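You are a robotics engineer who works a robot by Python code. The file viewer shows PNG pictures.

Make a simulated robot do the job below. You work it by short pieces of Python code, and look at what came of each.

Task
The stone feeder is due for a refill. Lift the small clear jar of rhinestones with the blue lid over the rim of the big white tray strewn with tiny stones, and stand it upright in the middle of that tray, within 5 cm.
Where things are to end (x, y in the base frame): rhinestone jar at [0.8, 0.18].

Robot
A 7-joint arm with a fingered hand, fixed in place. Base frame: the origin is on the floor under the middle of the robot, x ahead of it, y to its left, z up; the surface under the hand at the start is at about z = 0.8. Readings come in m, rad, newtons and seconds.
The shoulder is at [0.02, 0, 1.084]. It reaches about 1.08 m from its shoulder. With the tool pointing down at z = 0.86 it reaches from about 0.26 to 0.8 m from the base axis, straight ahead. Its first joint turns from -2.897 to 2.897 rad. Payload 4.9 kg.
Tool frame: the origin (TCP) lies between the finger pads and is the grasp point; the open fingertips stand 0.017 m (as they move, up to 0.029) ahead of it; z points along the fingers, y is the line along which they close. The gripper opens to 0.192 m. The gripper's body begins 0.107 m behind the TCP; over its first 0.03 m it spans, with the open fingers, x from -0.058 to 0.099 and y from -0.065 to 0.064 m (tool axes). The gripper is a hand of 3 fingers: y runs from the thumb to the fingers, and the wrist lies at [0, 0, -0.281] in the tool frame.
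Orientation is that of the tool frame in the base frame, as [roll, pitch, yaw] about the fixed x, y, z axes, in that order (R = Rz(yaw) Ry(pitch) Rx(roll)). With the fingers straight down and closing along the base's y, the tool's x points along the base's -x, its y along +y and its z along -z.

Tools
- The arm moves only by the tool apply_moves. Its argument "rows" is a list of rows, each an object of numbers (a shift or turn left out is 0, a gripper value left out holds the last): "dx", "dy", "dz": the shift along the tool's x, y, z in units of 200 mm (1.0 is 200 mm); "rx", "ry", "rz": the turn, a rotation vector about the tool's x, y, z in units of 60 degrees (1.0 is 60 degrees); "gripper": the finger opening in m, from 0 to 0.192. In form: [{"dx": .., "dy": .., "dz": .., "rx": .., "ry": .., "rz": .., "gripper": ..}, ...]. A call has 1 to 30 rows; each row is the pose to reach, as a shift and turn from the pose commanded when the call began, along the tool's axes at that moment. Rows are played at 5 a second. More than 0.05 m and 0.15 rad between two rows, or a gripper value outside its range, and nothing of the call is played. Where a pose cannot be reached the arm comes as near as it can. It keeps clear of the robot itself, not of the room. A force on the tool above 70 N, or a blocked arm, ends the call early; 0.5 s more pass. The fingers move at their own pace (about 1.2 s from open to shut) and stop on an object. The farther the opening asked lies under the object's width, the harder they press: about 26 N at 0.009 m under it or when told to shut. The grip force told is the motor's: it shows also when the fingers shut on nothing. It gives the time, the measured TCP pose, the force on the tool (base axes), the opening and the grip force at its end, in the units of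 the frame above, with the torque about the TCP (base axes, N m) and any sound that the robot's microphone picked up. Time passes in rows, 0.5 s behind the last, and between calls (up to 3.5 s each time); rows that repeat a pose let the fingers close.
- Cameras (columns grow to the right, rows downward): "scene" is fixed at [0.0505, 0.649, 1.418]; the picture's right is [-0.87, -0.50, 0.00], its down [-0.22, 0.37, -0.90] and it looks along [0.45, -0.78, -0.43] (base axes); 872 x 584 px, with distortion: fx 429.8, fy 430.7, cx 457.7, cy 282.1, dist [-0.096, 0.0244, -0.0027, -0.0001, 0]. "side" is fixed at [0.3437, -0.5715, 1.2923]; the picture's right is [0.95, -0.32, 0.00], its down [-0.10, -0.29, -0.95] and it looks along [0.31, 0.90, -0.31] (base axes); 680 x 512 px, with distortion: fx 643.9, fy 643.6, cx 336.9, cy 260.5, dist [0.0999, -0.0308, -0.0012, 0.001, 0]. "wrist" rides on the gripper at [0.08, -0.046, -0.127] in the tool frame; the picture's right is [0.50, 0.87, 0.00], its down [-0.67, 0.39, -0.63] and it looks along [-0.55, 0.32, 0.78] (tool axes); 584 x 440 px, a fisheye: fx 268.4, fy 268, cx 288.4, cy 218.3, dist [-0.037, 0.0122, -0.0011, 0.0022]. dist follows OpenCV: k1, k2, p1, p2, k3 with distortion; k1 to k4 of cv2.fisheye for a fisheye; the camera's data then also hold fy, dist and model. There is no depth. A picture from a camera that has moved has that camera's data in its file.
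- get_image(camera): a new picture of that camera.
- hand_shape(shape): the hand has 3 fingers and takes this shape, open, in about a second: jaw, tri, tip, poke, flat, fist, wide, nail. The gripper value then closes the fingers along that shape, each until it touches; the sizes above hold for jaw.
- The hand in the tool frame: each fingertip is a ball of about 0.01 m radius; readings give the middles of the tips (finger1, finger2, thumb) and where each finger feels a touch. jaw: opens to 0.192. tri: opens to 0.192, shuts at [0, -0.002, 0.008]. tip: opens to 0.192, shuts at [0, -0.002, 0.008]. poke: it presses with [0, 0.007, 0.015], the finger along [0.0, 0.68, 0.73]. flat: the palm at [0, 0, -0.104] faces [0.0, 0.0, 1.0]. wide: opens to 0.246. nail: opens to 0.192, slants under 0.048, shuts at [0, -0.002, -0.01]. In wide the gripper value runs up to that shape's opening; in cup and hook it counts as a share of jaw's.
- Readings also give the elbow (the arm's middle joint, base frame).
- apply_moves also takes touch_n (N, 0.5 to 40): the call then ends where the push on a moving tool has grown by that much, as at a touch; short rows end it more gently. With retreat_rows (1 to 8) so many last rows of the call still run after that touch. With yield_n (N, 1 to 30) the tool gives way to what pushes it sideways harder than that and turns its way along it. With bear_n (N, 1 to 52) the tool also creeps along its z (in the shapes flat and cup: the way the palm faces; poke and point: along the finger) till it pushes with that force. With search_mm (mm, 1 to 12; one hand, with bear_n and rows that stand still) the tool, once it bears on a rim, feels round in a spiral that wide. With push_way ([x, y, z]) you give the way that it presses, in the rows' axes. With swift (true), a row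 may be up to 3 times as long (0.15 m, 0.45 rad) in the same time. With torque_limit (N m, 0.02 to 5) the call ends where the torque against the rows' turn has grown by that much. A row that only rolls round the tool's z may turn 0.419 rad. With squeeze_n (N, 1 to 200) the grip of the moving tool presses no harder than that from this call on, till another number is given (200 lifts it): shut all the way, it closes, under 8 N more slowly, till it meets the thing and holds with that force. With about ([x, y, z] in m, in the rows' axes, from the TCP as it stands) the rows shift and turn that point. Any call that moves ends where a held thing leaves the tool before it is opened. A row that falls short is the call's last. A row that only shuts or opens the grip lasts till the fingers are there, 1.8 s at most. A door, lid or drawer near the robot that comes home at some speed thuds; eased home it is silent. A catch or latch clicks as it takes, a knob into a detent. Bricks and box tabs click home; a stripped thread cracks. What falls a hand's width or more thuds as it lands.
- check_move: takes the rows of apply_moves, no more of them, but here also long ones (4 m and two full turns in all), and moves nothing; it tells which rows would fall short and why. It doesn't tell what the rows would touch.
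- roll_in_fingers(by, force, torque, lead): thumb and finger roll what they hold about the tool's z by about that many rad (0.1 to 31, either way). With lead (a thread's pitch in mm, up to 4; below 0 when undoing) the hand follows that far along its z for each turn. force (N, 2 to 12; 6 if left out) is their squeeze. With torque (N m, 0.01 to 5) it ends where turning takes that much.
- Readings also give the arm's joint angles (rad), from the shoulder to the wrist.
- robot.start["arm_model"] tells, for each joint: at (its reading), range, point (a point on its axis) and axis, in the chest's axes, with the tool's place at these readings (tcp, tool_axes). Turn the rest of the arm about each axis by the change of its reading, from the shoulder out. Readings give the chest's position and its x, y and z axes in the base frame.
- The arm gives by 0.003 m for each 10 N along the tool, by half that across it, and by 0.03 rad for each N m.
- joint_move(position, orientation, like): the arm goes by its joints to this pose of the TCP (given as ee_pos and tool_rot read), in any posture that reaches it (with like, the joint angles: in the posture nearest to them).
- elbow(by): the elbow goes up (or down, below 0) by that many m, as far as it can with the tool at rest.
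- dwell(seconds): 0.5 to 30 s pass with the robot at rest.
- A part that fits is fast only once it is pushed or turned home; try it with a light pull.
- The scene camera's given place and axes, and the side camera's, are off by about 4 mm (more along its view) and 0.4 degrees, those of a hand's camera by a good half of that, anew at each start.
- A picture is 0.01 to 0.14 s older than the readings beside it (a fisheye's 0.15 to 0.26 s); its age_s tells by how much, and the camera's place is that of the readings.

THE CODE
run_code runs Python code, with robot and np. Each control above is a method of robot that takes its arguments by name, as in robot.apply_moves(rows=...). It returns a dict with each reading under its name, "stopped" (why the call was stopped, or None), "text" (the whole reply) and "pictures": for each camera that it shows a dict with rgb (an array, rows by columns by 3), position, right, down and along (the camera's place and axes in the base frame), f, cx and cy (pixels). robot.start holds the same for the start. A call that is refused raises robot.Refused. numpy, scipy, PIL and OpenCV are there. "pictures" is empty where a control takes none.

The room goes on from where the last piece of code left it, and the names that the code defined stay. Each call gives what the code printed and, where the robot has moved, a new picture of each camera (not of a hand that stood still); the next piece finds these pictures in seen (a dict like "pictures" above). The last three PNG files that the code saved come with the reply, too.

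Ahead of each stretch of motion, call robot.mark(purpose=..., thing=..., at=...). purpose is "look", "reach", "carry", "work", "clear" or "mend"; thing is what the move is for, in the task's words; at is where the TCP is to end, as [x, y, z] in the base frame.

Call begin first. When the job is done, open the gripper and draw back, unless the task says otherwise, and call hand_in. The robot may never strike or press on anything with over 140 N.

Request:
begin()

```text
The code runs in /workdir/runs/start0.
clock: 0.0
ee_pos: [0.4486, 0.2074, 1.1627]
tool_rot: [-3.141, 0.0, 3.14]
contact_force: [-0.4, 0.0, 0.7]
wrist_torque: [-0.01, 0.02, 0.02]
grip_width: 0.1918
finger_force: 0.0
shape: jaw
fingertips: [[0.0916, 0.0536, 0.0081], [-0.0913, 0.0529, 0.0081], [0.0003, -0.106, 0.0077]]
joint angles: [-0.595, -0.045, 0.141, 1.562, 0.0, 1.484, -0.976]
elbow: [0.059, 0.0278, 1.4421]
chest position: [0.0002, -0.001, 1.0853]
chest axes: [[1.0, -0.0002, 0.0], [0.0002, 1.0, -0.0001], [0.0, 0.0001, 1.0]]
at 0 s; pictures: scene, wrist, side
```

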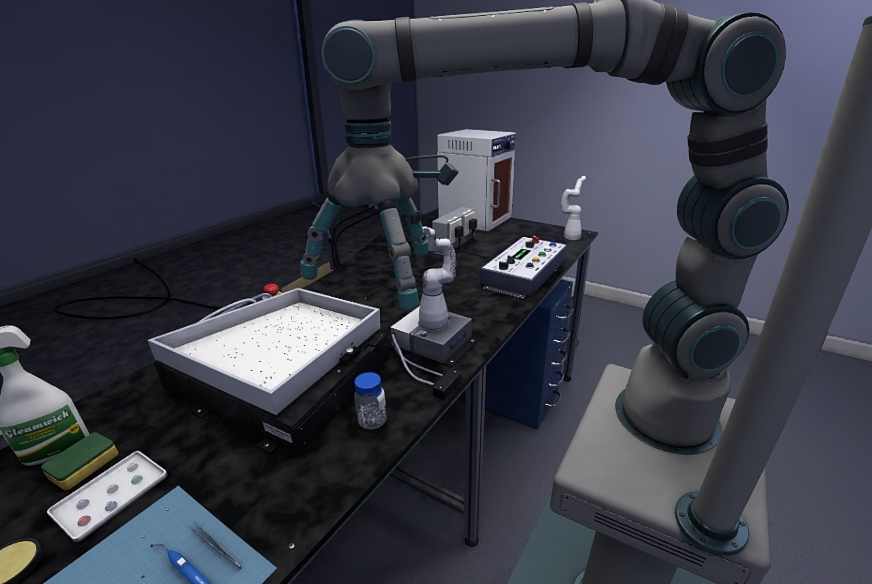

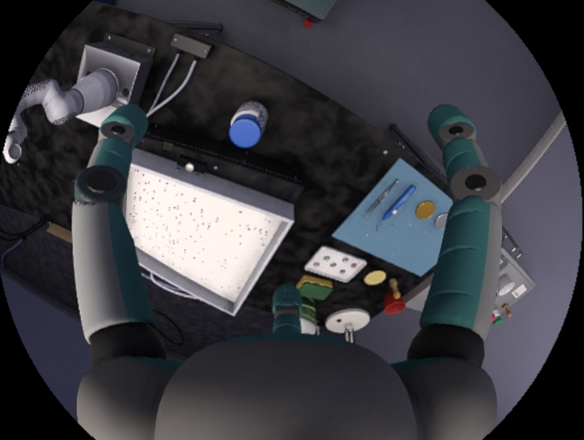

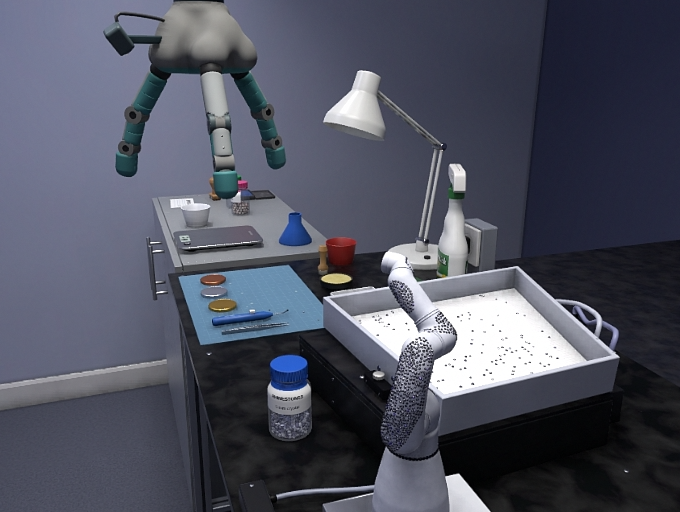

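```python
import cv2
from PIL import Image
s=robot.start
print(s.keys())
for k,p in s['pictures'].items():
    print(k,{a:b for a,b in p.items() if a!='rgb'})
    Image.fromarray(p['rgb']).save(f'{k}0.png')
print(s['arm_model'])
def crop(p,box,sc,name):
    im=Image.fromarray(p['rgb']).crop(box)
    im.resize((im.width*sc,im.height*sc),Image.BICUBIC).save(name)
P=s['pictures']
crop(P['scene'],(130,270,480,470),4,'a.png')
crop(P['side'],(240,240,640,500),3,'b.png')
crop(P['wrist'],(100,80,320,330),4,'c.png')
```

```text
dict_keys(['stopped', 'text', 'clock', 'ee_pos', 'tool_rot', 'contact_force', 'wrist_torque', 'grip_width', 'finger_force', 'shape', 'fingertips', 'joint angles', 'elbow', 'chest position', 'chest axes', 'pictures', 'arm_model'])
scene {'position': array([0.0505, 0.649 , 1.418 ]), 'right': array([-0.8656, -0.5007,  0.    ]), 'down': array([-0.2158,  0.3731, -0.9023]), 'along': array([ 0.4518, -0.7811, -0.431 ]), 'f': 429.8, 'cx': 457.7, 'cy': 282.1, 'fy': 430.7, 'dist': array([-0.096 ,  0.0244, -0.0027, -0.0001,  0.    ]), 'model': 'radial', 'age_s': 0.07}
wrist {'position': array([0.3682, 0.1601, 1.2883]), 'right': array([-5.000e-01,  8.659e-01, -5.000e-04]), 'down': array([0.6713, 0.3881, 0.6315]), 'along': array([ 0.5471,  0.3154, -0.7754]), 'f': 268.4, 'cx': 288.4, 'cy': 218.3, 'fy': 268.0, 'dist': array([-0.037 ,  0.0122, -0.0011,  0.0022]), 'model': 'fisheye', 'age_s': 0.17}
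side {'position': array([ 0.3437, -0.5715,  1.2923]), 'right': array([ 0.9467, -0.322 ,  0.    ]), 'down': array([-0.0999, -0.2938, -0.9506]), 'along': array([ 0.3061,  0.9   , -0.3103]), 'f': 643.9, 'cx': 336.9, 'cy': 260.5, 'fy': 643.6, 'dist': array([ 0.0999, -0.0308, -0.0012,  0.001 ,  0.    ]), 'model': 'radial', 'age_s': 0.076}
{'at': [-0.59481, -0.04573, 0.14155, 1.56207, -0.00017, 1.48388, -0.97581], 'range': [[-2.86234, 2.86234], [-1.46608, 2.05949], [-0.45379, 1.65806], [0.03491, 2.56563], [-2.86234, 2.86234], [-2.00713, 2.00713], [-3.00197, 3.00197]], 'point': [[0.02, -0.0001, -0.1732], [0.02, -0.0001, 0.0002], [0.0131, -0.0047, 0.1809], [0.0601, 0.0271, 0.3572], [0.1742, 0.1042, 0.3849], [0.4488, 0.2076, 0.3601], [0.4488, 0.2076, 0.2901]], 'axis': [[0.0, 0.0001, -1.0], [-0.5603, 0.8283, 0.0], [-0.5603, 0.8283, 0.0], [-0.5603, 0.8283, 0.0], [0.8252, 0.5582, -0.0868], [-0.5603, 0.8283, -0.0001], [0.0001, 0.0, -1.0]], 'slides': [False, False, False, False, False, False, False], 'tcp': [0.4488, 0.2076, 0.0789], 'tool_axes': [[-1.0, 0.0002, -0.0001], [0.0002, 1.0, 0.0], [0.0001, 0.0, -1.0]]}
at 0 s; pictures: a.png, b.png, c.png
```

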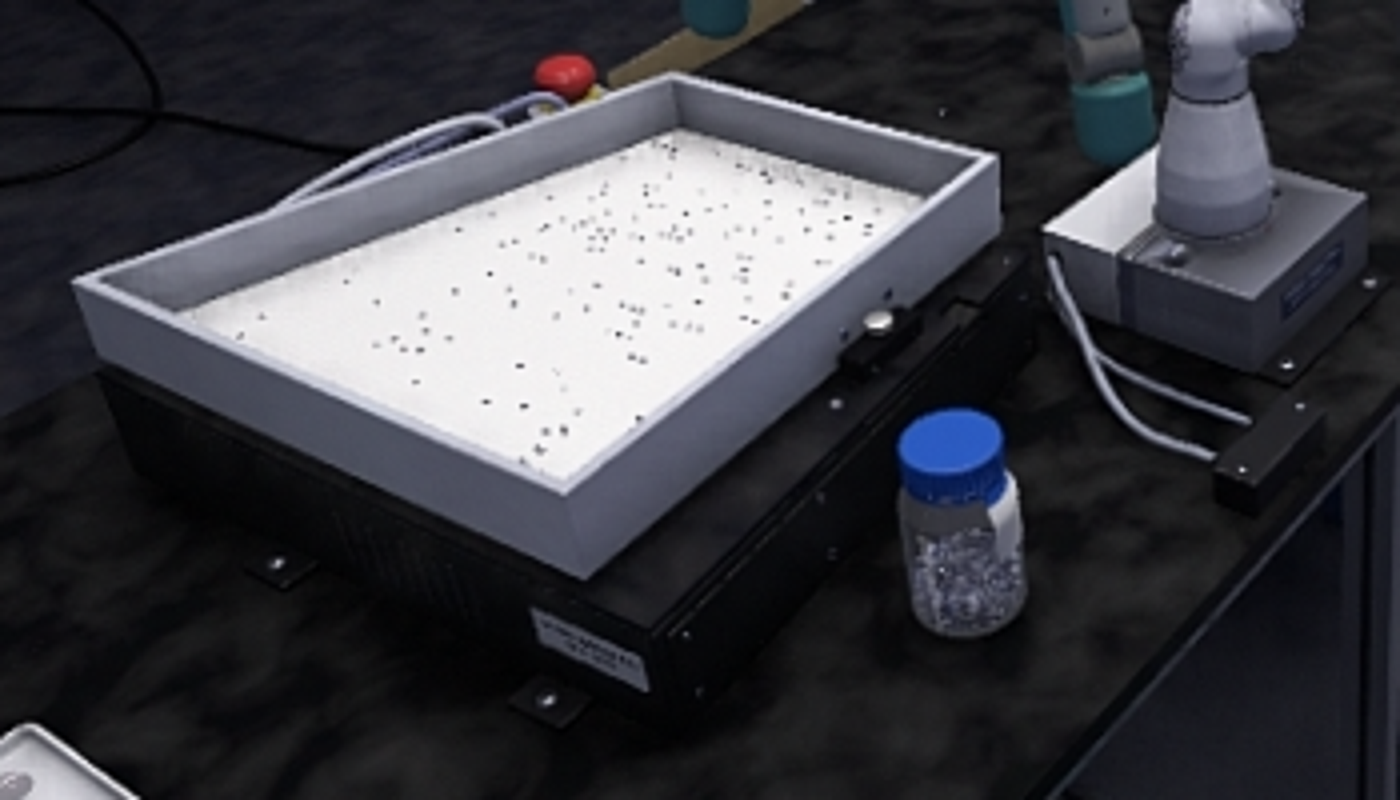

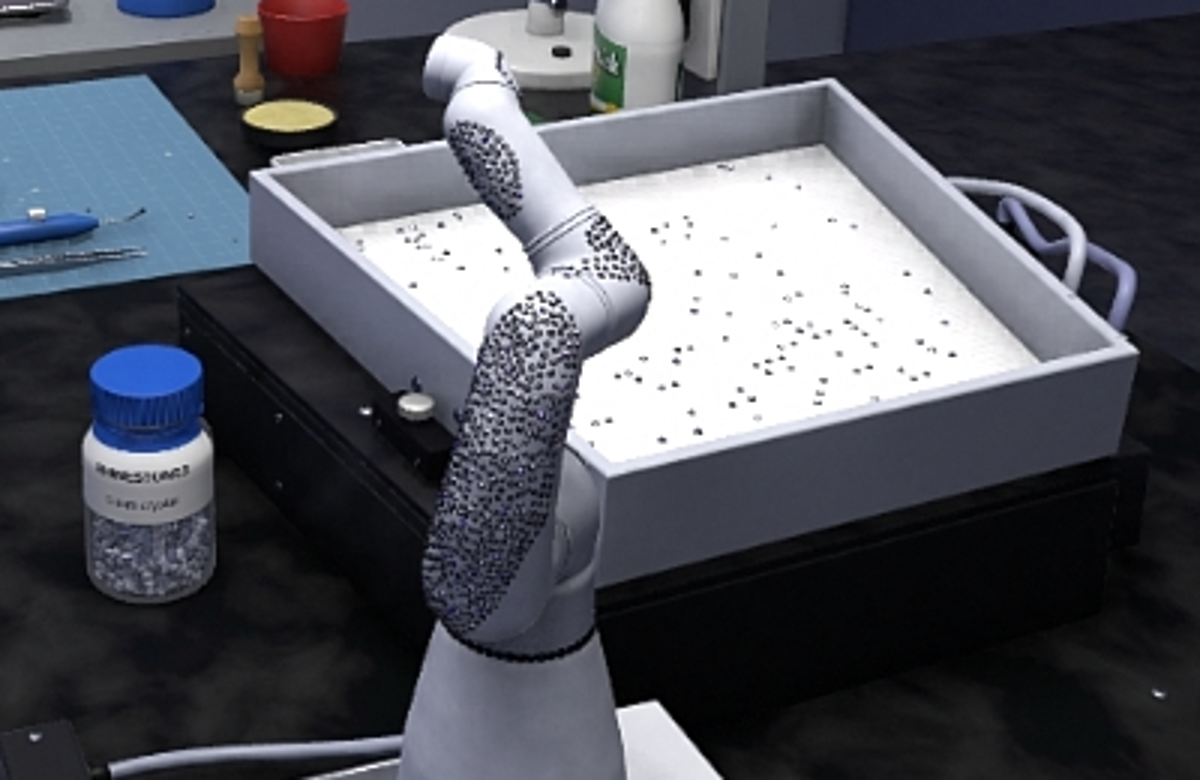

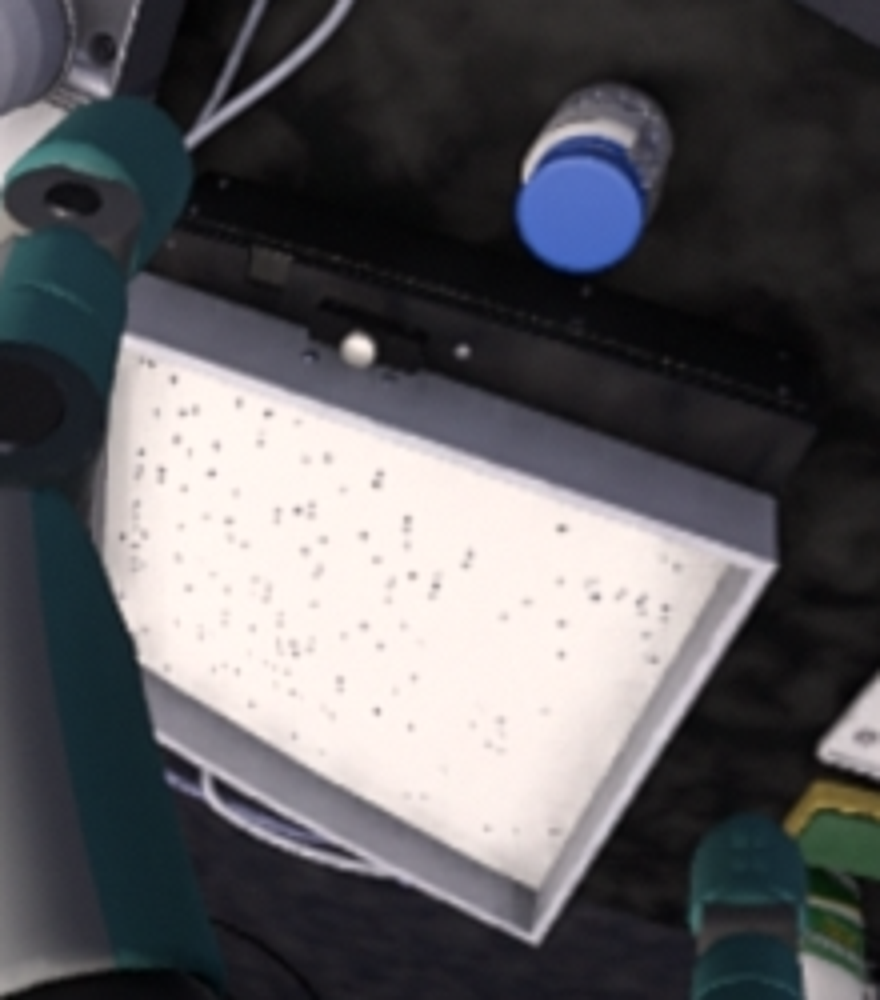

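```python
def Kd(p): return np.array([[p['f'],0,p['cx']],[0,p['fy'],p['cy']],[0,0,1]]),np.array(p['dist'],float)
def ray(p,uv):
    K,d=Kd(p); a=np.array([[uv]],float)
    n=(cv2.fisheye.undistortPoints(a,K,d) if p['model']=='fisheye' else cv2.undistortPointsIter(a,K,d,None,None,(3,100,1e-9)))[0,0]
    v=n[0]*p['right']+n[1]*p['down']+p['along']
    return np.array(p['position']),v/np.linalg.norm(v)
def proj(p,X):
    K,d=Kd(p); X=np.atleast_2d(X)-p['position']
    c=np.stack([X@p['right'],X@p['down'],X@p['along']],1)[:,None,:]
    z=np.zeros(3)
    return (cv2.fisheye.projectPoints(c,z,z,K,d)[0] if p['model']=='fisheye' else cv2.projectPoints(c,z,z,K,d)[0])[:,0]
def tri(rs):
    A=sum(np.eye(3)-np.outer(v,v) for o,v in rs); b=sum((np.eye(3)-np.outer(v,v))@o for o,v in rs)
    X=np.linalg.solve(A,b)
    return X.round(4),[round(float(np.linalg.norm(np.cross(X-o,v))),4) for o,v in rs]
def onz(r,z): o,v=r; return (o+v*(z-o[2])/v[2]).round(4)
A=lambda u,v: ray(P['scene'],(u/4+129.5,v/4+269.5))
B=lambda u,v: ray(P['side'],(u/3+239.5,v/3+239.5))
C=lambda u,v: ray(P['wrist'],(u/4+99.5,v/4+79.5))
print('lid',tri([A(951,440),B(146,370),C(580,213)]))
print('xs yl',tri([A(568,492),B(251,173),C(776,567)]))
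print('xs ys',tri([A(997,157),B(608,474)]))
print('xl ys',tri([A(672,73),B(1137,349)]))
print('xl yl',tri([A(75,281),B(832,80),C(537,943)]))
print('floor xl yl',tri([B(823,145),C(535,890)]))
print('tray bottom',tri([A(585,577),B(251,260),C(775,497)]))
print('knob',tri([A(878,320),B(415,402),C(358,350)]))
print('base corner',tri([A(655,635),B(180,288),C(818,425)]))
for z in (0.89,0.9,0.91,0.92): print(z,onz(A(680,128),z),onz(B(823,145),z))
for z in (0.79,0.8,0.81): print(z,onz(A(968,600),z),onz(B(151,572),z))
crop(P['scene'],(340,360,400,440),12,'a.png')
crop(P['side'],(250,345,330,450),9,'b.png')
crop(P['wrist'],(215,90,285,160),12,'c.png')
```

```text
lid (array([0.5277, 0.1727, 0.9015]), [0.0022, 0.0014, 0.0018])
xs yl (array([0.6212, 0.3144, 0.9302]), [0.0021, 0.0013, 0.0022])
xs ys (array([ 0.6514, -0.0183,  0.9308]), [0.0018, 0.0018])
xl ys (array([0.9023, 0.0049, 0.9321]), [0.0008, 0.0008])
xl yl (array([0.9871, 0.346 , 0.9305]), [0.0009, 0.0008, 0.0015])
floor xl yl (array([0.9803, 0.3384, 0.8931]), [0.0007, 0.0007])
tray bottom (array([0.6214, 0.3151, 0.8809]), [0.0007, 0.001, 0.0013])
knob (array([0.6301, 0.1123, 0.8986]), [0.0019, 0.0014, 0.0017])
base corner (array([0.5817, 0.3152, 0.8692]), [0.0033, 0.0024, 0.0014])
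0.89 [0.905  0.0041 0.89  ] [0.9865 0.3467 0.89  ]
0.9 [0.8888 0.0163 0.9   ] [0.9705 0.3239 0.9   ]
0.91 [0.8726 0.0285 0.91  ] [0.9545 0.301  0.91  ]
0.92 [0.8564 0.0407 0.92  ] [0.9385 0.2782 0.92  ]
0.79 [0.5348 0.1647 0.79  ] [0.5333 0.1886 0.79  ]
0.8 [0.5271 0.1724 0.8   ] [0.5295 0.1734 0.8   ]
0.81 [0.5194 0.1801 0.81  ] [0.5257 0.1583 0.81  ]
at 0 s; pictures: a.png, b.png, c.png
```

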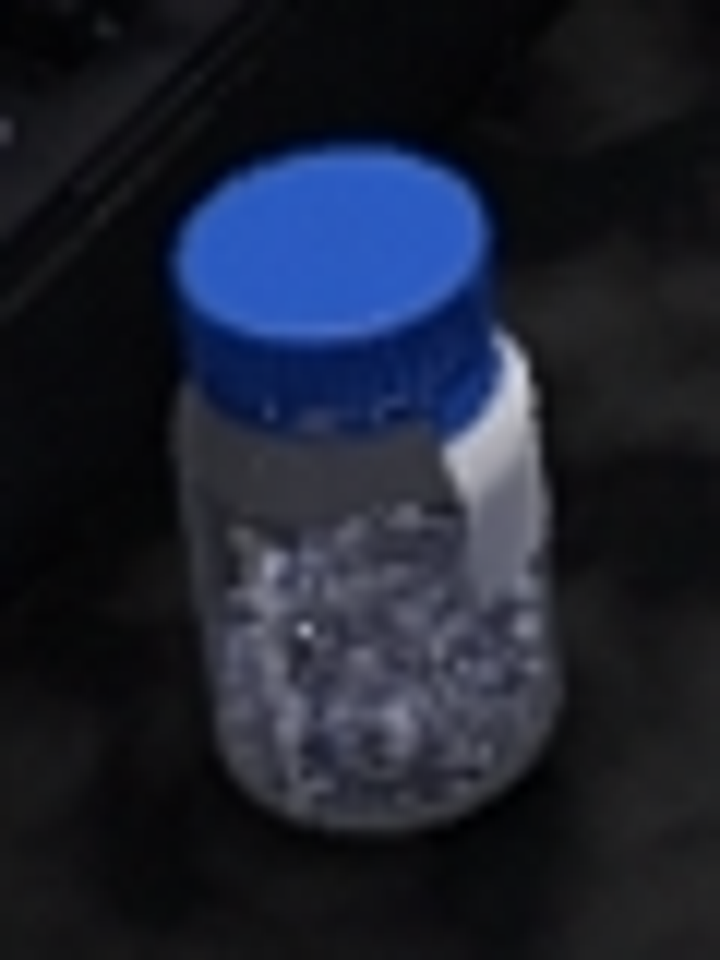

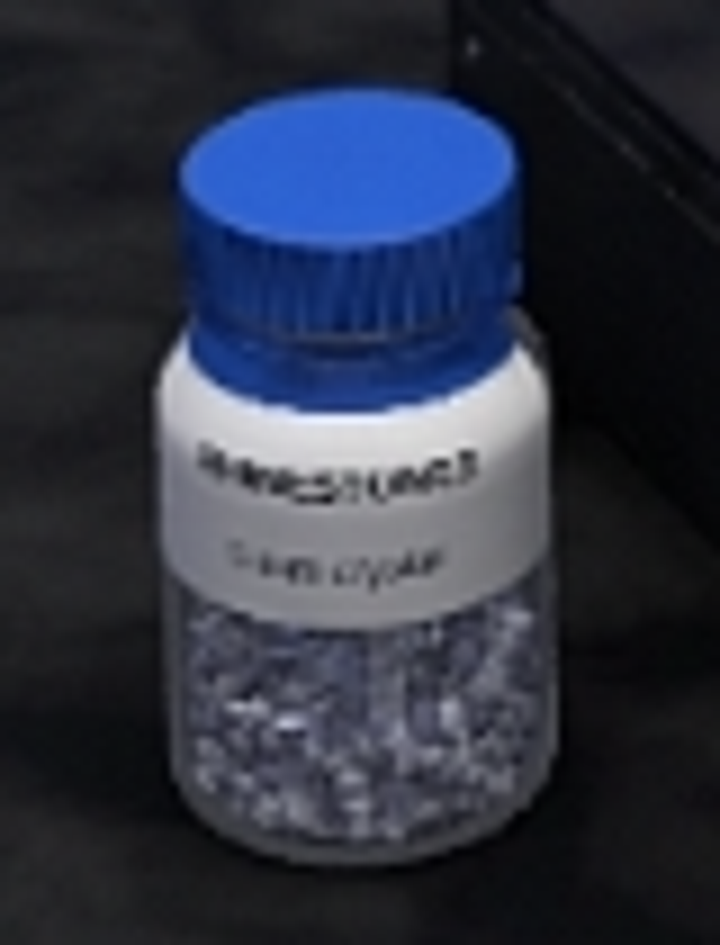

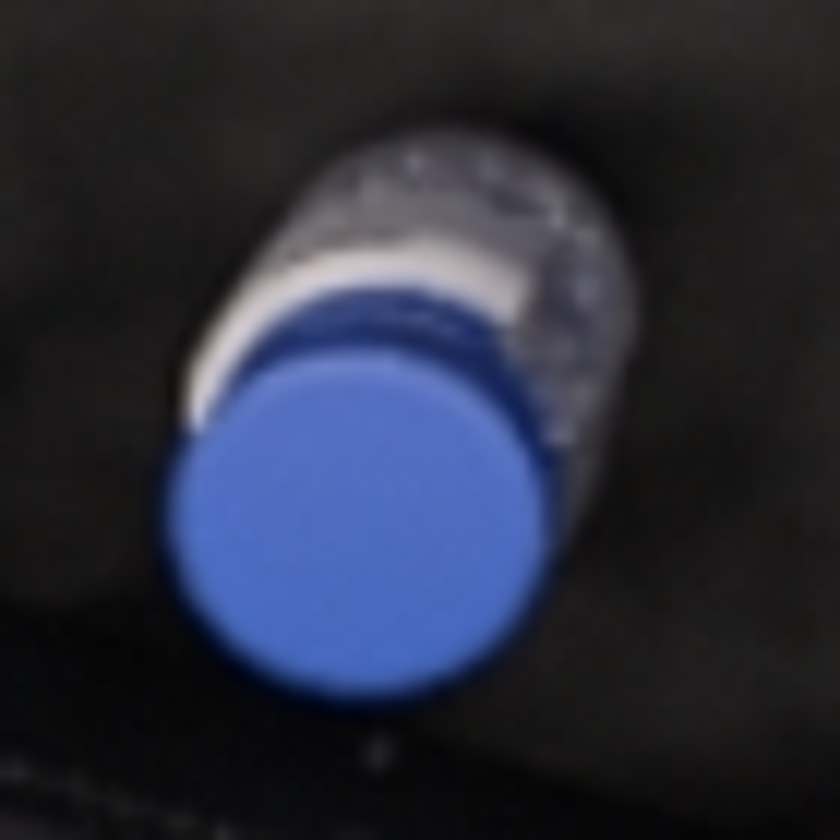

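```python
from scipy.spatial.transform import Rotation as Ro, Slerp
print('small arm tip',tri([ray(P['scene'],(426,231)),ray(P['side'],(388,262)),ray(P['wrist'],(12,152))]))
print('small arm neck',tri([ray(P['scene'],(432,293)),ray(P['side'],(411,450))]))
d=np.linalg.norm
for nm,p,w,z in (('side',P['side'],395/9,0.85),('scene',P['scene'],370/12,0.85),('side lid',P['side'],340/9,0.9)):
    print(nm,w/p['f']*((np.array([.528,.173,z])-p['position'])@p['along']))
R0=Ro.from_euler('xyz',[np.pi,0,np.pi])
cur=[np.array(s['ee_pos']),Ro.from_euler('xyz',s['tool_rot'])]
def row(p,R,g=None,c=None):
    c=c or cur
    t=c[1].inv().apply(np.array(p)-c[0])/0.2; r=(c[1].inv()*R).as_rotvec()/(np.pi/3)
    o=dict(zip(('dx','dy','dz','rx','ry','rz'),map(float,np.r_[t,r])))
    if g is not None:o['gripper']=float(g)
    return o
def ori(tilt,yaw,az):
    a=np.radians(az); ax=np.array([np.sin(a),-np.cos(a),0])
    return Ro.from_rotvec(ax*np.radians(tilt))*Ro.from_euler('z',yaw,degrees=True)*R0
for t in (0,8,12,15):
    R=ori(t,35,5)
    print(t,R.apply([0,0,1]).round(3),robot.check_move(rows=[row([.528,.173,.855],R),row([.528,.173,1.02],R),row([.8,.18,1.02],R),row([.8,.18,.945],R)])['text'])
```

```text
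small arm tip (array([ 0.557 , -0.0806,  1.1166]), [0.0046, 0.0007, 0.0043])
small arm neck (array([ 0.567 , -0.1186,  0.949 ]), [0.0012, 0.0012])
side 0.0588713600110438
scene 0.05971150476966031
side lid 0.049763813014443235
0 [-0.  0. -1.] would fall short: row 3, 4 (row 3: the arm is stretched; short by 0.042 m and 0.0 rad; no clear posture reaches the last pose from here; it does with the tool turned by [0.297, -0.436, 0.0] rad about the base axes)
fingertips at the last pose, as now bent (base frame): [[0.695, 0.172, 0.937], [0.844, 0.277, 0.937], [0.861, 0.094, 0.937]]
8 [ 0.139  0.012 -0.99 ] every row is in reach
fingertips at the last pose, as now bent (base frame): [[0.697, 0.172, 0.922], [0.845, 0.277, 0.944], [0.862, 0.094, 0.944]]
12 [ 0.207  0.018 -0.978] every row is in reach
fingertips at the last pose, as now bent (base frame): [[0.699, 0.172, 0.915], [0.845, 0.277, 0.948], [0.862, 0.094, 0.948]]
15 [ 0.258  0.023 -0.966] every row is in reach
fingertips at the last pose, as now bent (base frame): [[0.701, 0.172, 0.91], [0.845, 0.277, 0.951], [0.861, 0.094, 0.951]]
at 0 s; pictures: scene, wrist, side
```

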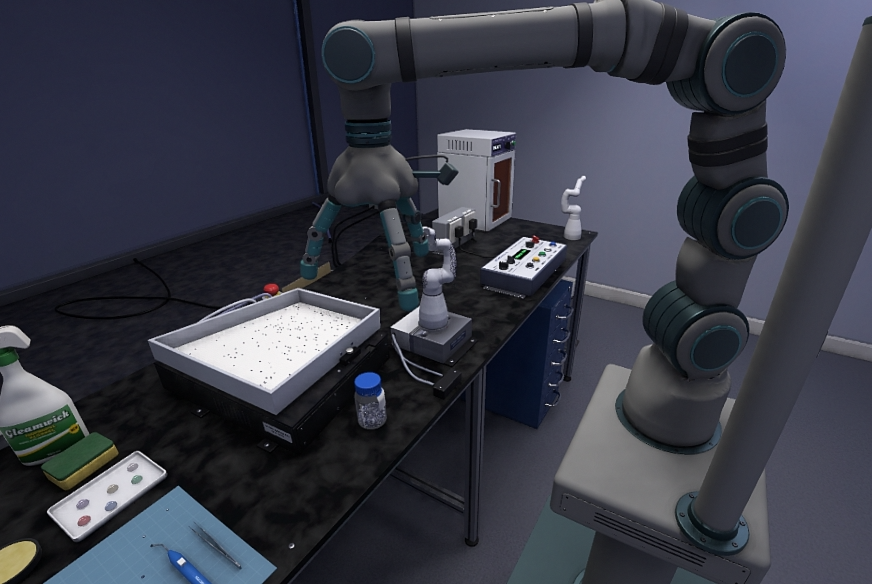

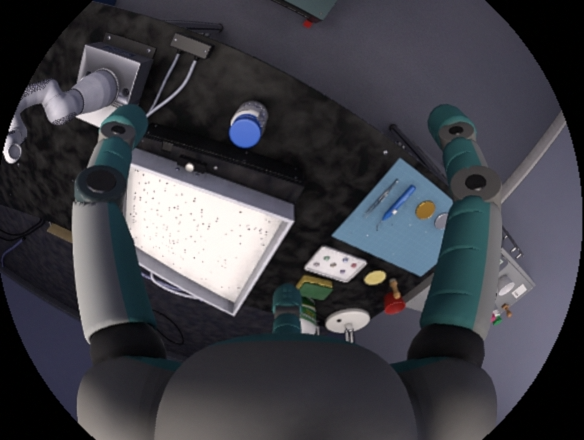

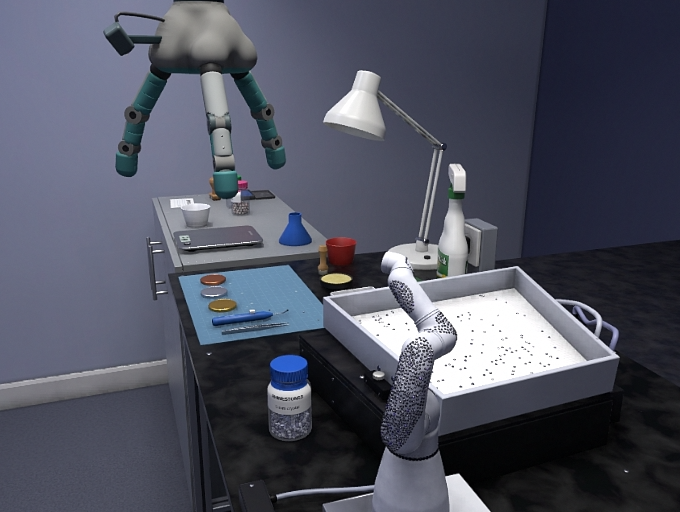

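```python
Rg=ori(12,35,5); tz=Rg.apply([0,0,1])
J=np.array([0.528,0.173])
G=np.r_[J,0.846]-0.008*tz
def ease(n): 
    t=np.arange(1,n+1)/n; return 0.5-0.5*np.cos(np.pi*t)
def play(ps,Rs,gs,**k):
    global cur
    r=robot.apply_moves(rows=[row(p,R,g) for p,R,g in zip(ps,Rs,gs)],**k)
    cur=[np.array(ps[-1]),Rs[-1]] if not r['stopped'] else [np.array(r['ee_pos']),Ro.from_euler('xyz',r['tool_rot'])]
    print(r['text']); return r
def bez(cp,t):
    cp=[np.array(c,float) for c in cp]
    while len(cp)>1: cp=[a*(1-t)+b*t for a,b in zip(cp,cp[1:])]
    return cp[0]
pre=G+[0,0,0.095]
ts=ease(10); sl=Slerp([0,1],Ro.concatenate([cur[1],Rg]))
ps=[bez([cur[0],pre+[0,0,0.10],pre],t) for t in ts]
robot.mark(purpose='reach',thing='rhinestone jar',at=G.round(3).tolist())
r=play(ps,[sl(t) for t in ts],[0.19+(0.10-0.19)*t for t in ts])
```

```text
clock: 2.5
ee_pos: [0.528, 0.1733, 0.9481]
tool_rot: [-3.037, 0.183, -2.518]
contact_force: [-0.3, -0.3, 0.6]
wrist_torque: [-0.02, -0.04, 0.02]
grip_width: 0.0973
finger_force: 0.1
shape: jaw
fingertips: [[0.0494, 0.028, 0.0073], [-0.0498, 0.0283, 0.0069], [-0.0005, -0.0598, 0.0072]]
joint angles: [-0.499, -0.014, 0.379, 1.799, -0.113, 0.785, -1.613]
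elbow: [0.1106, 0.0498, 1.4216]
joints allow a turn about the tool's z of: [4.538, -1.396]
chest position: [0.0002, -0.001, 1.0853]
chest axes: [[1.0, -0.0002, 0.0], [0.0002, 1.0, 0.0], [0.0, 0.0, 1.0]]
at 2 s; pictures: scene, wrist, side
```

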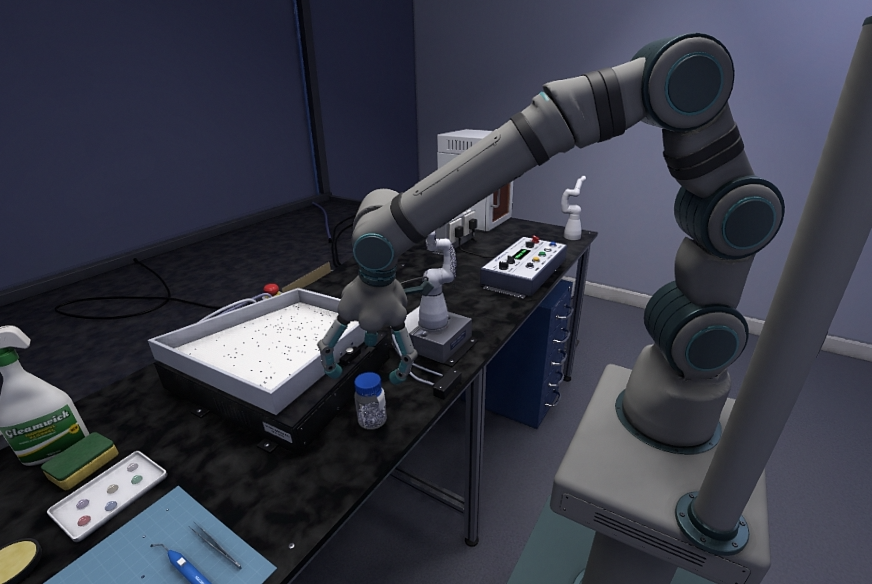

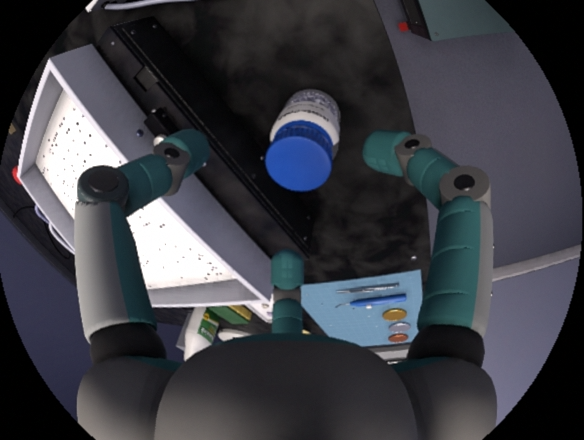

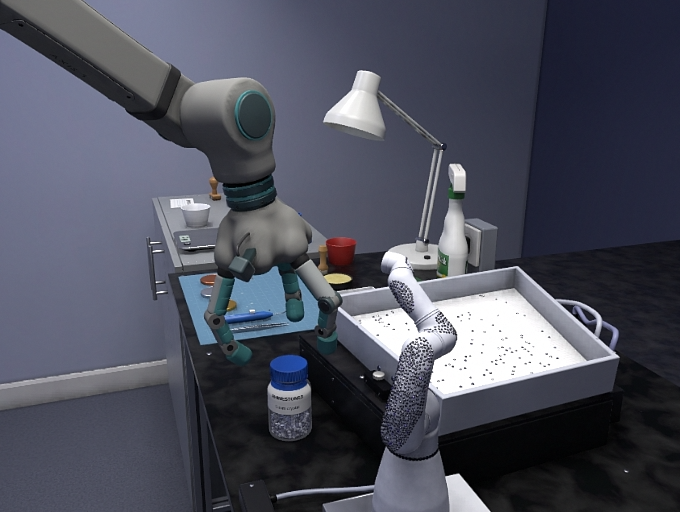

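```python
W=seen['wrist']
im=W['rgb'].copy()
th=np.linspace(0,2*np.pi,40)
S=6;x0,y0=240,70
big=np.array(Image.fromarray(im).crop((x0,y0,x0+130,y0+140)).resize((130*S,140*S),Image.BICUBIC))
for z,rad in((0.9015,0.025),(0.803,0.0295),(0.86,0.0295)):
    for u,v in proj(W,np.c_[J[0]+rad*np.cos(th),J[1]+rad*np.sin(th),np.full(40,z)]):
        cv2.circle(big,(int((u+.5-x0)*S),int((v+.5-y0)*S)),2,(255,255,0),-1)
Image.fromarray(big).save('a.png')
print(tri([ray(W,(298,163.5)),A(951,440),B(146,370),C(580,213)]), onz(ray(W,(298,163.5)),0.9015))
print('feeder edge',onz(ray(W,(112,27)),0.869),onz(ray(W,(308,255)),0.869))
```

```text
(array([0.5278, 0.173 , 0.9018]), [0.001, 0.0025, 0.0015, 0.0014]) [0.5285 0.1741 0.9015]
feeder edge [ 0.6314 -0.007   0.869 ] [0.5825 0.3134 0.869 ]
at 2 s; pictures: a.png
```

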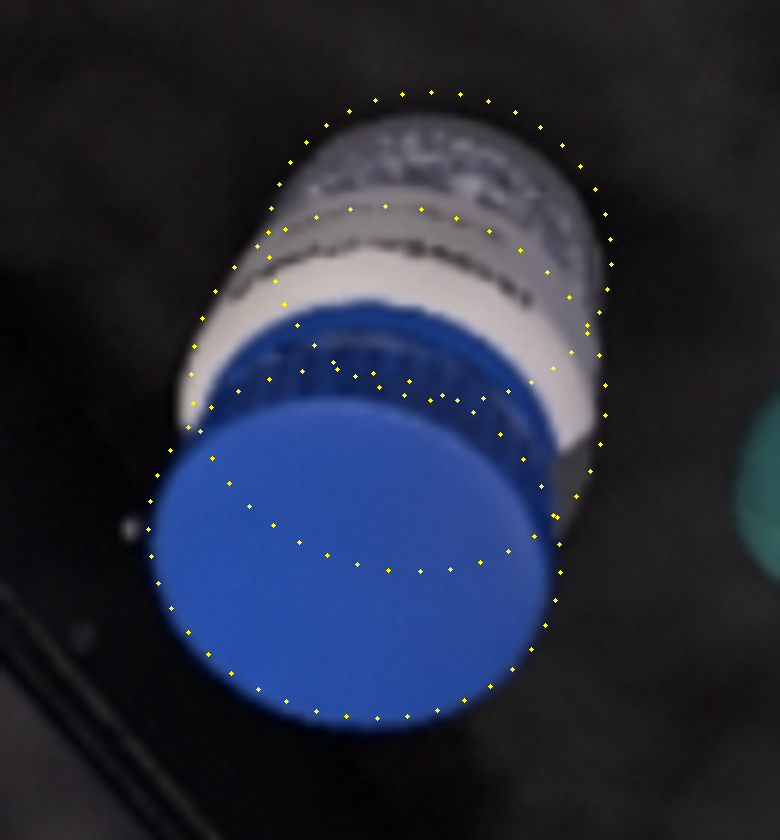

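```python
J=np.array([0.528,0.1742]); G=np.r_[J,0.846]-0.008*tz
ts=ease(6); p0=cur[0].copy()
r=play([p0+(G-p0)*t for t in ts],[Rg]*6,[0.10-0.012*t for t in ts])
if not r['stopped'] and np.linalg.norm(np.array(r['contact_force']))<3:
    r=play([G],[Rg],[0.0],squeeze_n=14)
```

```text
clock: 4.1
ee_pos: [0.527, 0.1762, 0.8527]
tool_rot: [-3.037, 0.182, -2.521]
contact_force: [-1.0, 0.5, -1.4]
wrist_torque: [0.01, 0.01, 0.02]
grip_width: 0.0866
finger_force: 0.1
shape: jaw
fingertips: [[0.0455, 0.0271, 0.0078], [-0.0463, 0.0261, 0.0088], [-0.0001, -0.0541, 0.0083]]
joint angles: [-0.503, 0.089, 0.473, 1.808, -0.148, 0.583, -1.564]
elbow: [0.1456, 0.0727, 1.3965]
joints allow a turn about the tool's z of: [4.538, -1.396]
chest position: [0.0003, -0.001, 1.0853]
chest axes: [[1.0, -0.0002, -0.0001], [0.0002, 1.0, -0.0001], [0.0001, 0.0001, 1.0]]
clock: 6.0
ee_pos: [0.5269, 0.1763, 0.8528]
tool_rot: [-3.037, 0.182, -2.521]
contact_force: [0.5, 0.7, 0.6]
mean force: [-0.12, 0.21, -0.08]
wrist_torque: [0.01, 0.03, -0.02]
grip_width: 0.0529
finger_force: 14.2
shape: jaw
fingertips: [[0.0314, 0.0165, 0.0064], [-0.0318, 0.0194, 0.0064], [-0.0005, -0.0339, 0.0073]]
touch: [[0.0247, 0.0133, 0.0092], [-0.0264, 0.0174, 0.0061], [-0.0005, -0.0277, 0.0076]]
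joint angles: [-0.503, 0.089, 0.473, 1.81, -0.148, 0.583, -1.564]
elbow: [0.1456, 0.0727, 1.3965]
joints allow a turn about the tool's z of: [4.538, -1.396]
chest position: [0.0003, -0.001, 1.0853]
chest axes: [[1.0, -0.0002, -0.0001], [0.0002, 1.0, -0.0001], [0.0001, 0.0001, 1.0]]
at 6 s; pictures: scene, wrist, side
```

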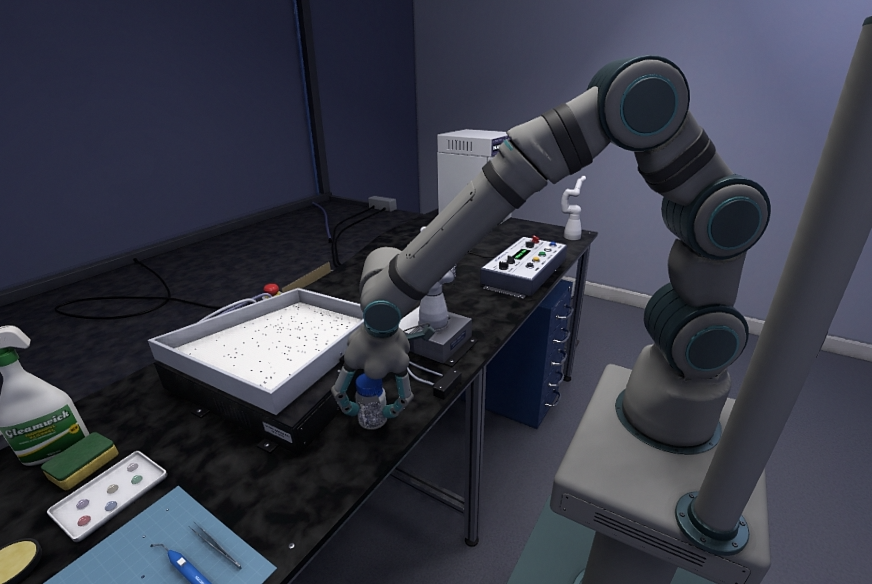

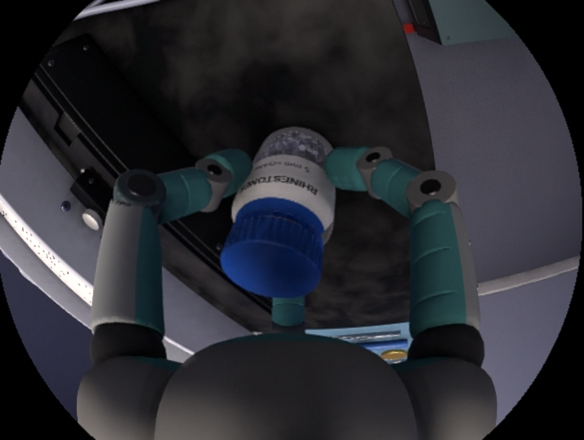

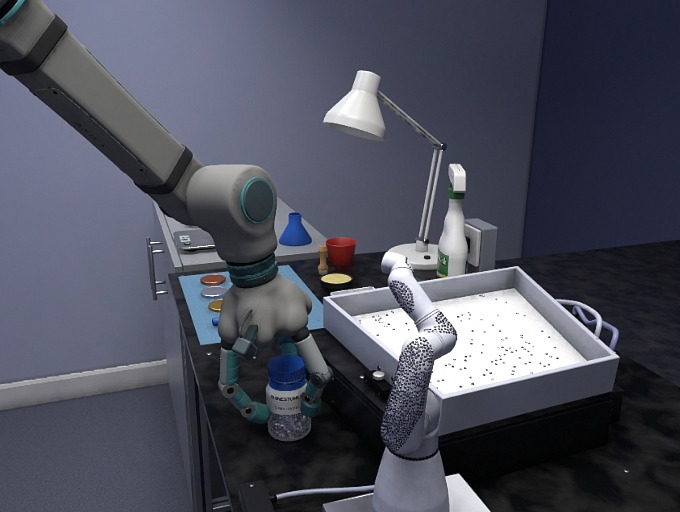

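```python
W1=seen['wrist']; S1=dict(seen)
crop(seen['scene'],(340,360,400,440),12,'a.png')
crop(seen['side'],(250,345,330,450),9,'b.png')
crop(W1,(190,110,370,320),5,'c.png')
T=np.r_[0.8,0.18,0.846+0.091]-0.008*tz
above=T+[0,0,0.03]
cp=[G,G+[0,0,0.17],G+[-0.01,0,0.21],G+[0.12,0,0.20],above+[0,0,0.075],above]
cp=[np.array(c) for c in cp]
tt=np.linspace(0,1,400); cv=np.array([bez(cp,t) for t in tt]); L=np.r_[0,np.cumsum(np.linalg.norm(np.diff(cv,axis=0),axis=1))]
ps=[np.array([np.interp(e*L[-1],L,cv[:,i]) for i in range(3)]) for e in ease(18)]
for p in ps: print(p.round(3),'jar bottom',round(p[2]-G[2]+0.8,3))
print(robot.check_move(rows=[row(p,Rg) for p in ps])['text'])
```

```text
[0.526 0.174 0.857] jar bottom 0.803
[0.526 0.174 0.867] jar bottom 0.814
[0.526 0.174 0.884] jar bottom 0.83
[0.526 0.174 0.907] jar bottom 0.853
[0.527 0.174 0.934] jar bottom 0.881
[0.53  0.174 0.967] jar bottom 0.913
[0.54  0.174 1.001] jar bottom 0.947
[0.566 0.174 1.028] jar bottom 0.974
[0.602 0.175 1.041] jar bottom 0.988
[0.641 0.176 1.045] jar bottom 0.991
[0.679 0.176 1.043] jar bottom 0.989
[0.714 0.177 1.037] jar bottom 0.984
[0.745 0.178 1.029] jar bottom 0.975
[0.771 0.179 1.017] jar bottom 0.963
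[0.788 0.179 1.003] jar bottom 0.949
[0.796 0.18  0.988] jar bottom 0.934
[0.798 0.18  0.978] jar bottom 0.924
[0.798 0.18  0.975] jar bottom 0.921
every row is in reach
fingertips at the last pose, as now bent (base frame): [[0.766, 0.177, 0.96], [0.814, 0.216, 0.972], [0.819, 0.153, 0.971]]
at 6 s; pictures: scene, wrist, side, a.png, b.png, c.png
```

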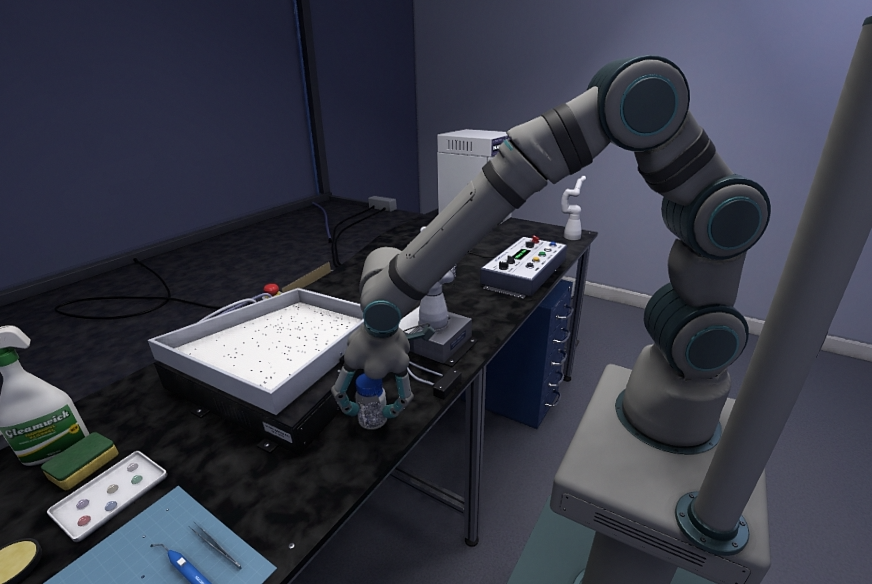

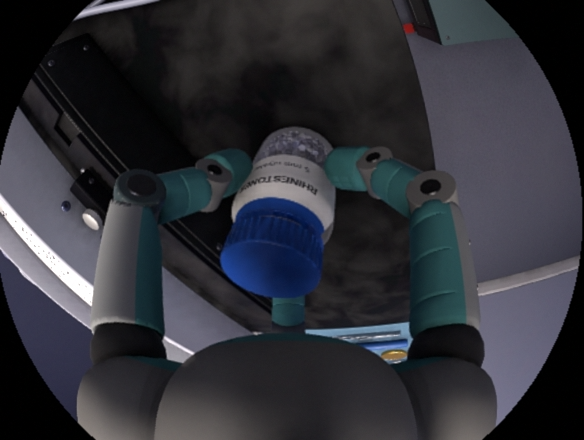

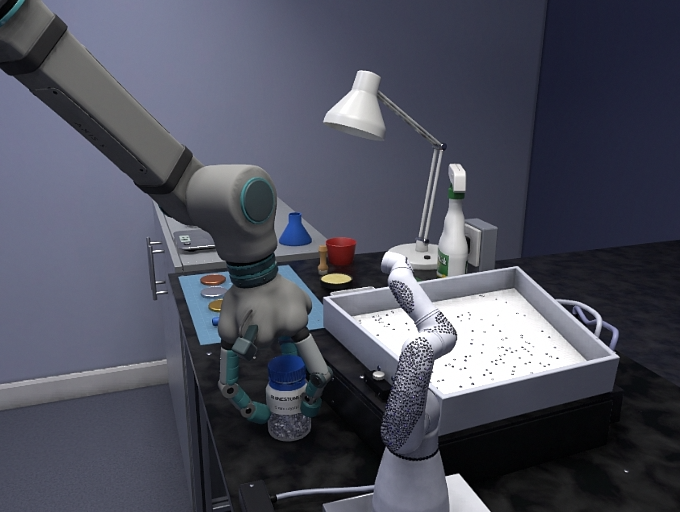

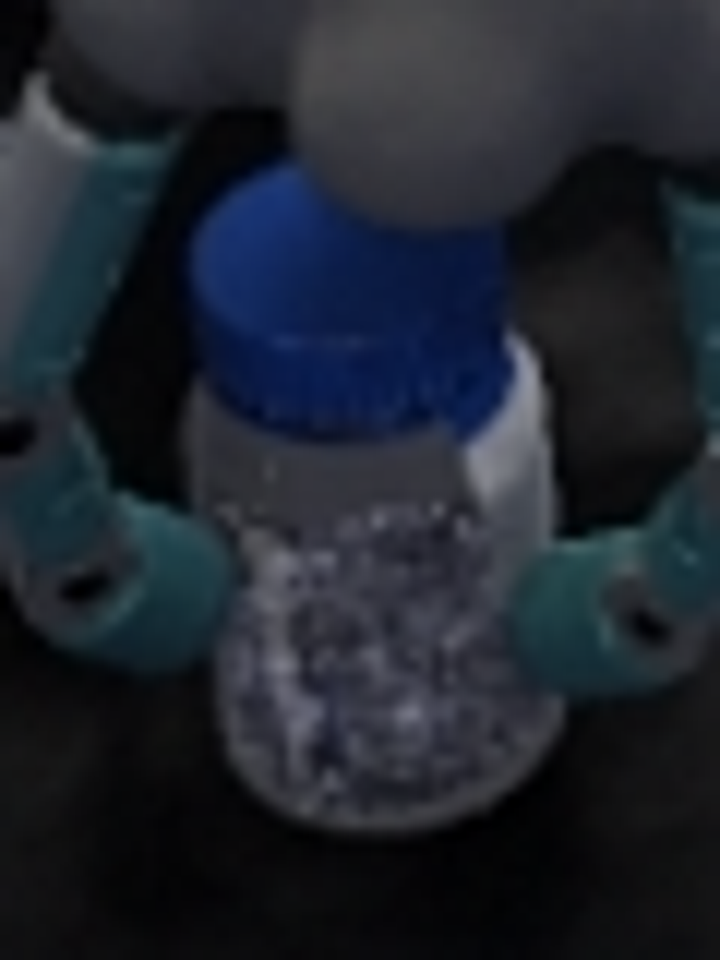

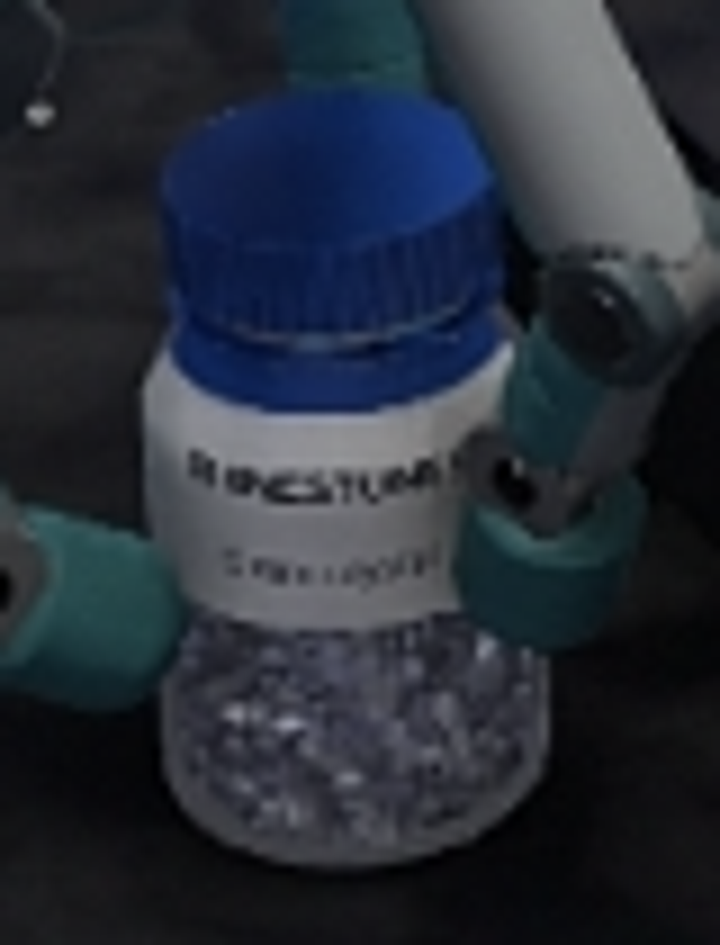

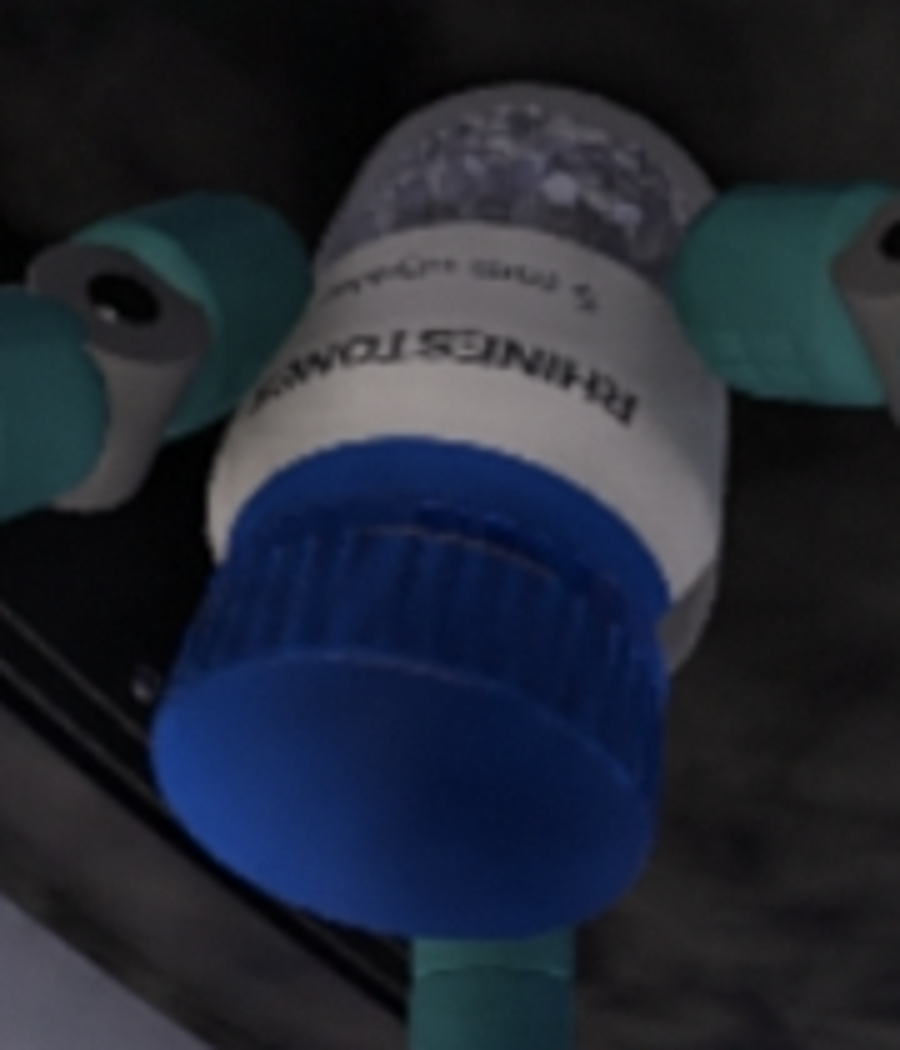

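```python
robot.mark(purpose='carry',thing='rhinestone jar',at=T.round(3).tolist())
r=play(ps,[Rg]*len(ps),[None]*len(ps))
```

```text
clock: 10.1
ee_pos: [0.7976, 0.181, 0.9739]
tool_rot: [-3.037, 0.182, -2.521]
contact_force: [-0.7, -0.9, -1.9]
wrist_torque: [-0.02, -0.02, 0.01]
grip_width: 0.052
finger_force: 14.2
shape: jaw
fingertips: [[0.0298, 0.0184, 0.0067], [-0.0311, 0.0189, 0.0065], [0.0003, -0.0327, 0.0065]]
touch: [[0.024, 0.014, 0.0084], [-0.0261, 0.0158, 0.0073], [-0.0014, -0.0262, 0.007]]
joint angles: [-0.33, 0.908, 0.072, 0.724, -0.051, 1.234, -1.841]
elbow: [0.3183, 0.1023, 1.2634]
joints allow a turn about the tool's z of: [4.712, -1.047]
chest position: [0.0003, -0.001, 1.0853]
chest axes: [[1.0, -0.0002, -0.0001], [0.0002, 1.0, -0.0001], [0.0001, 0.0001, 1.0]]
at 10 s; pictures: scene, wrist, side
```

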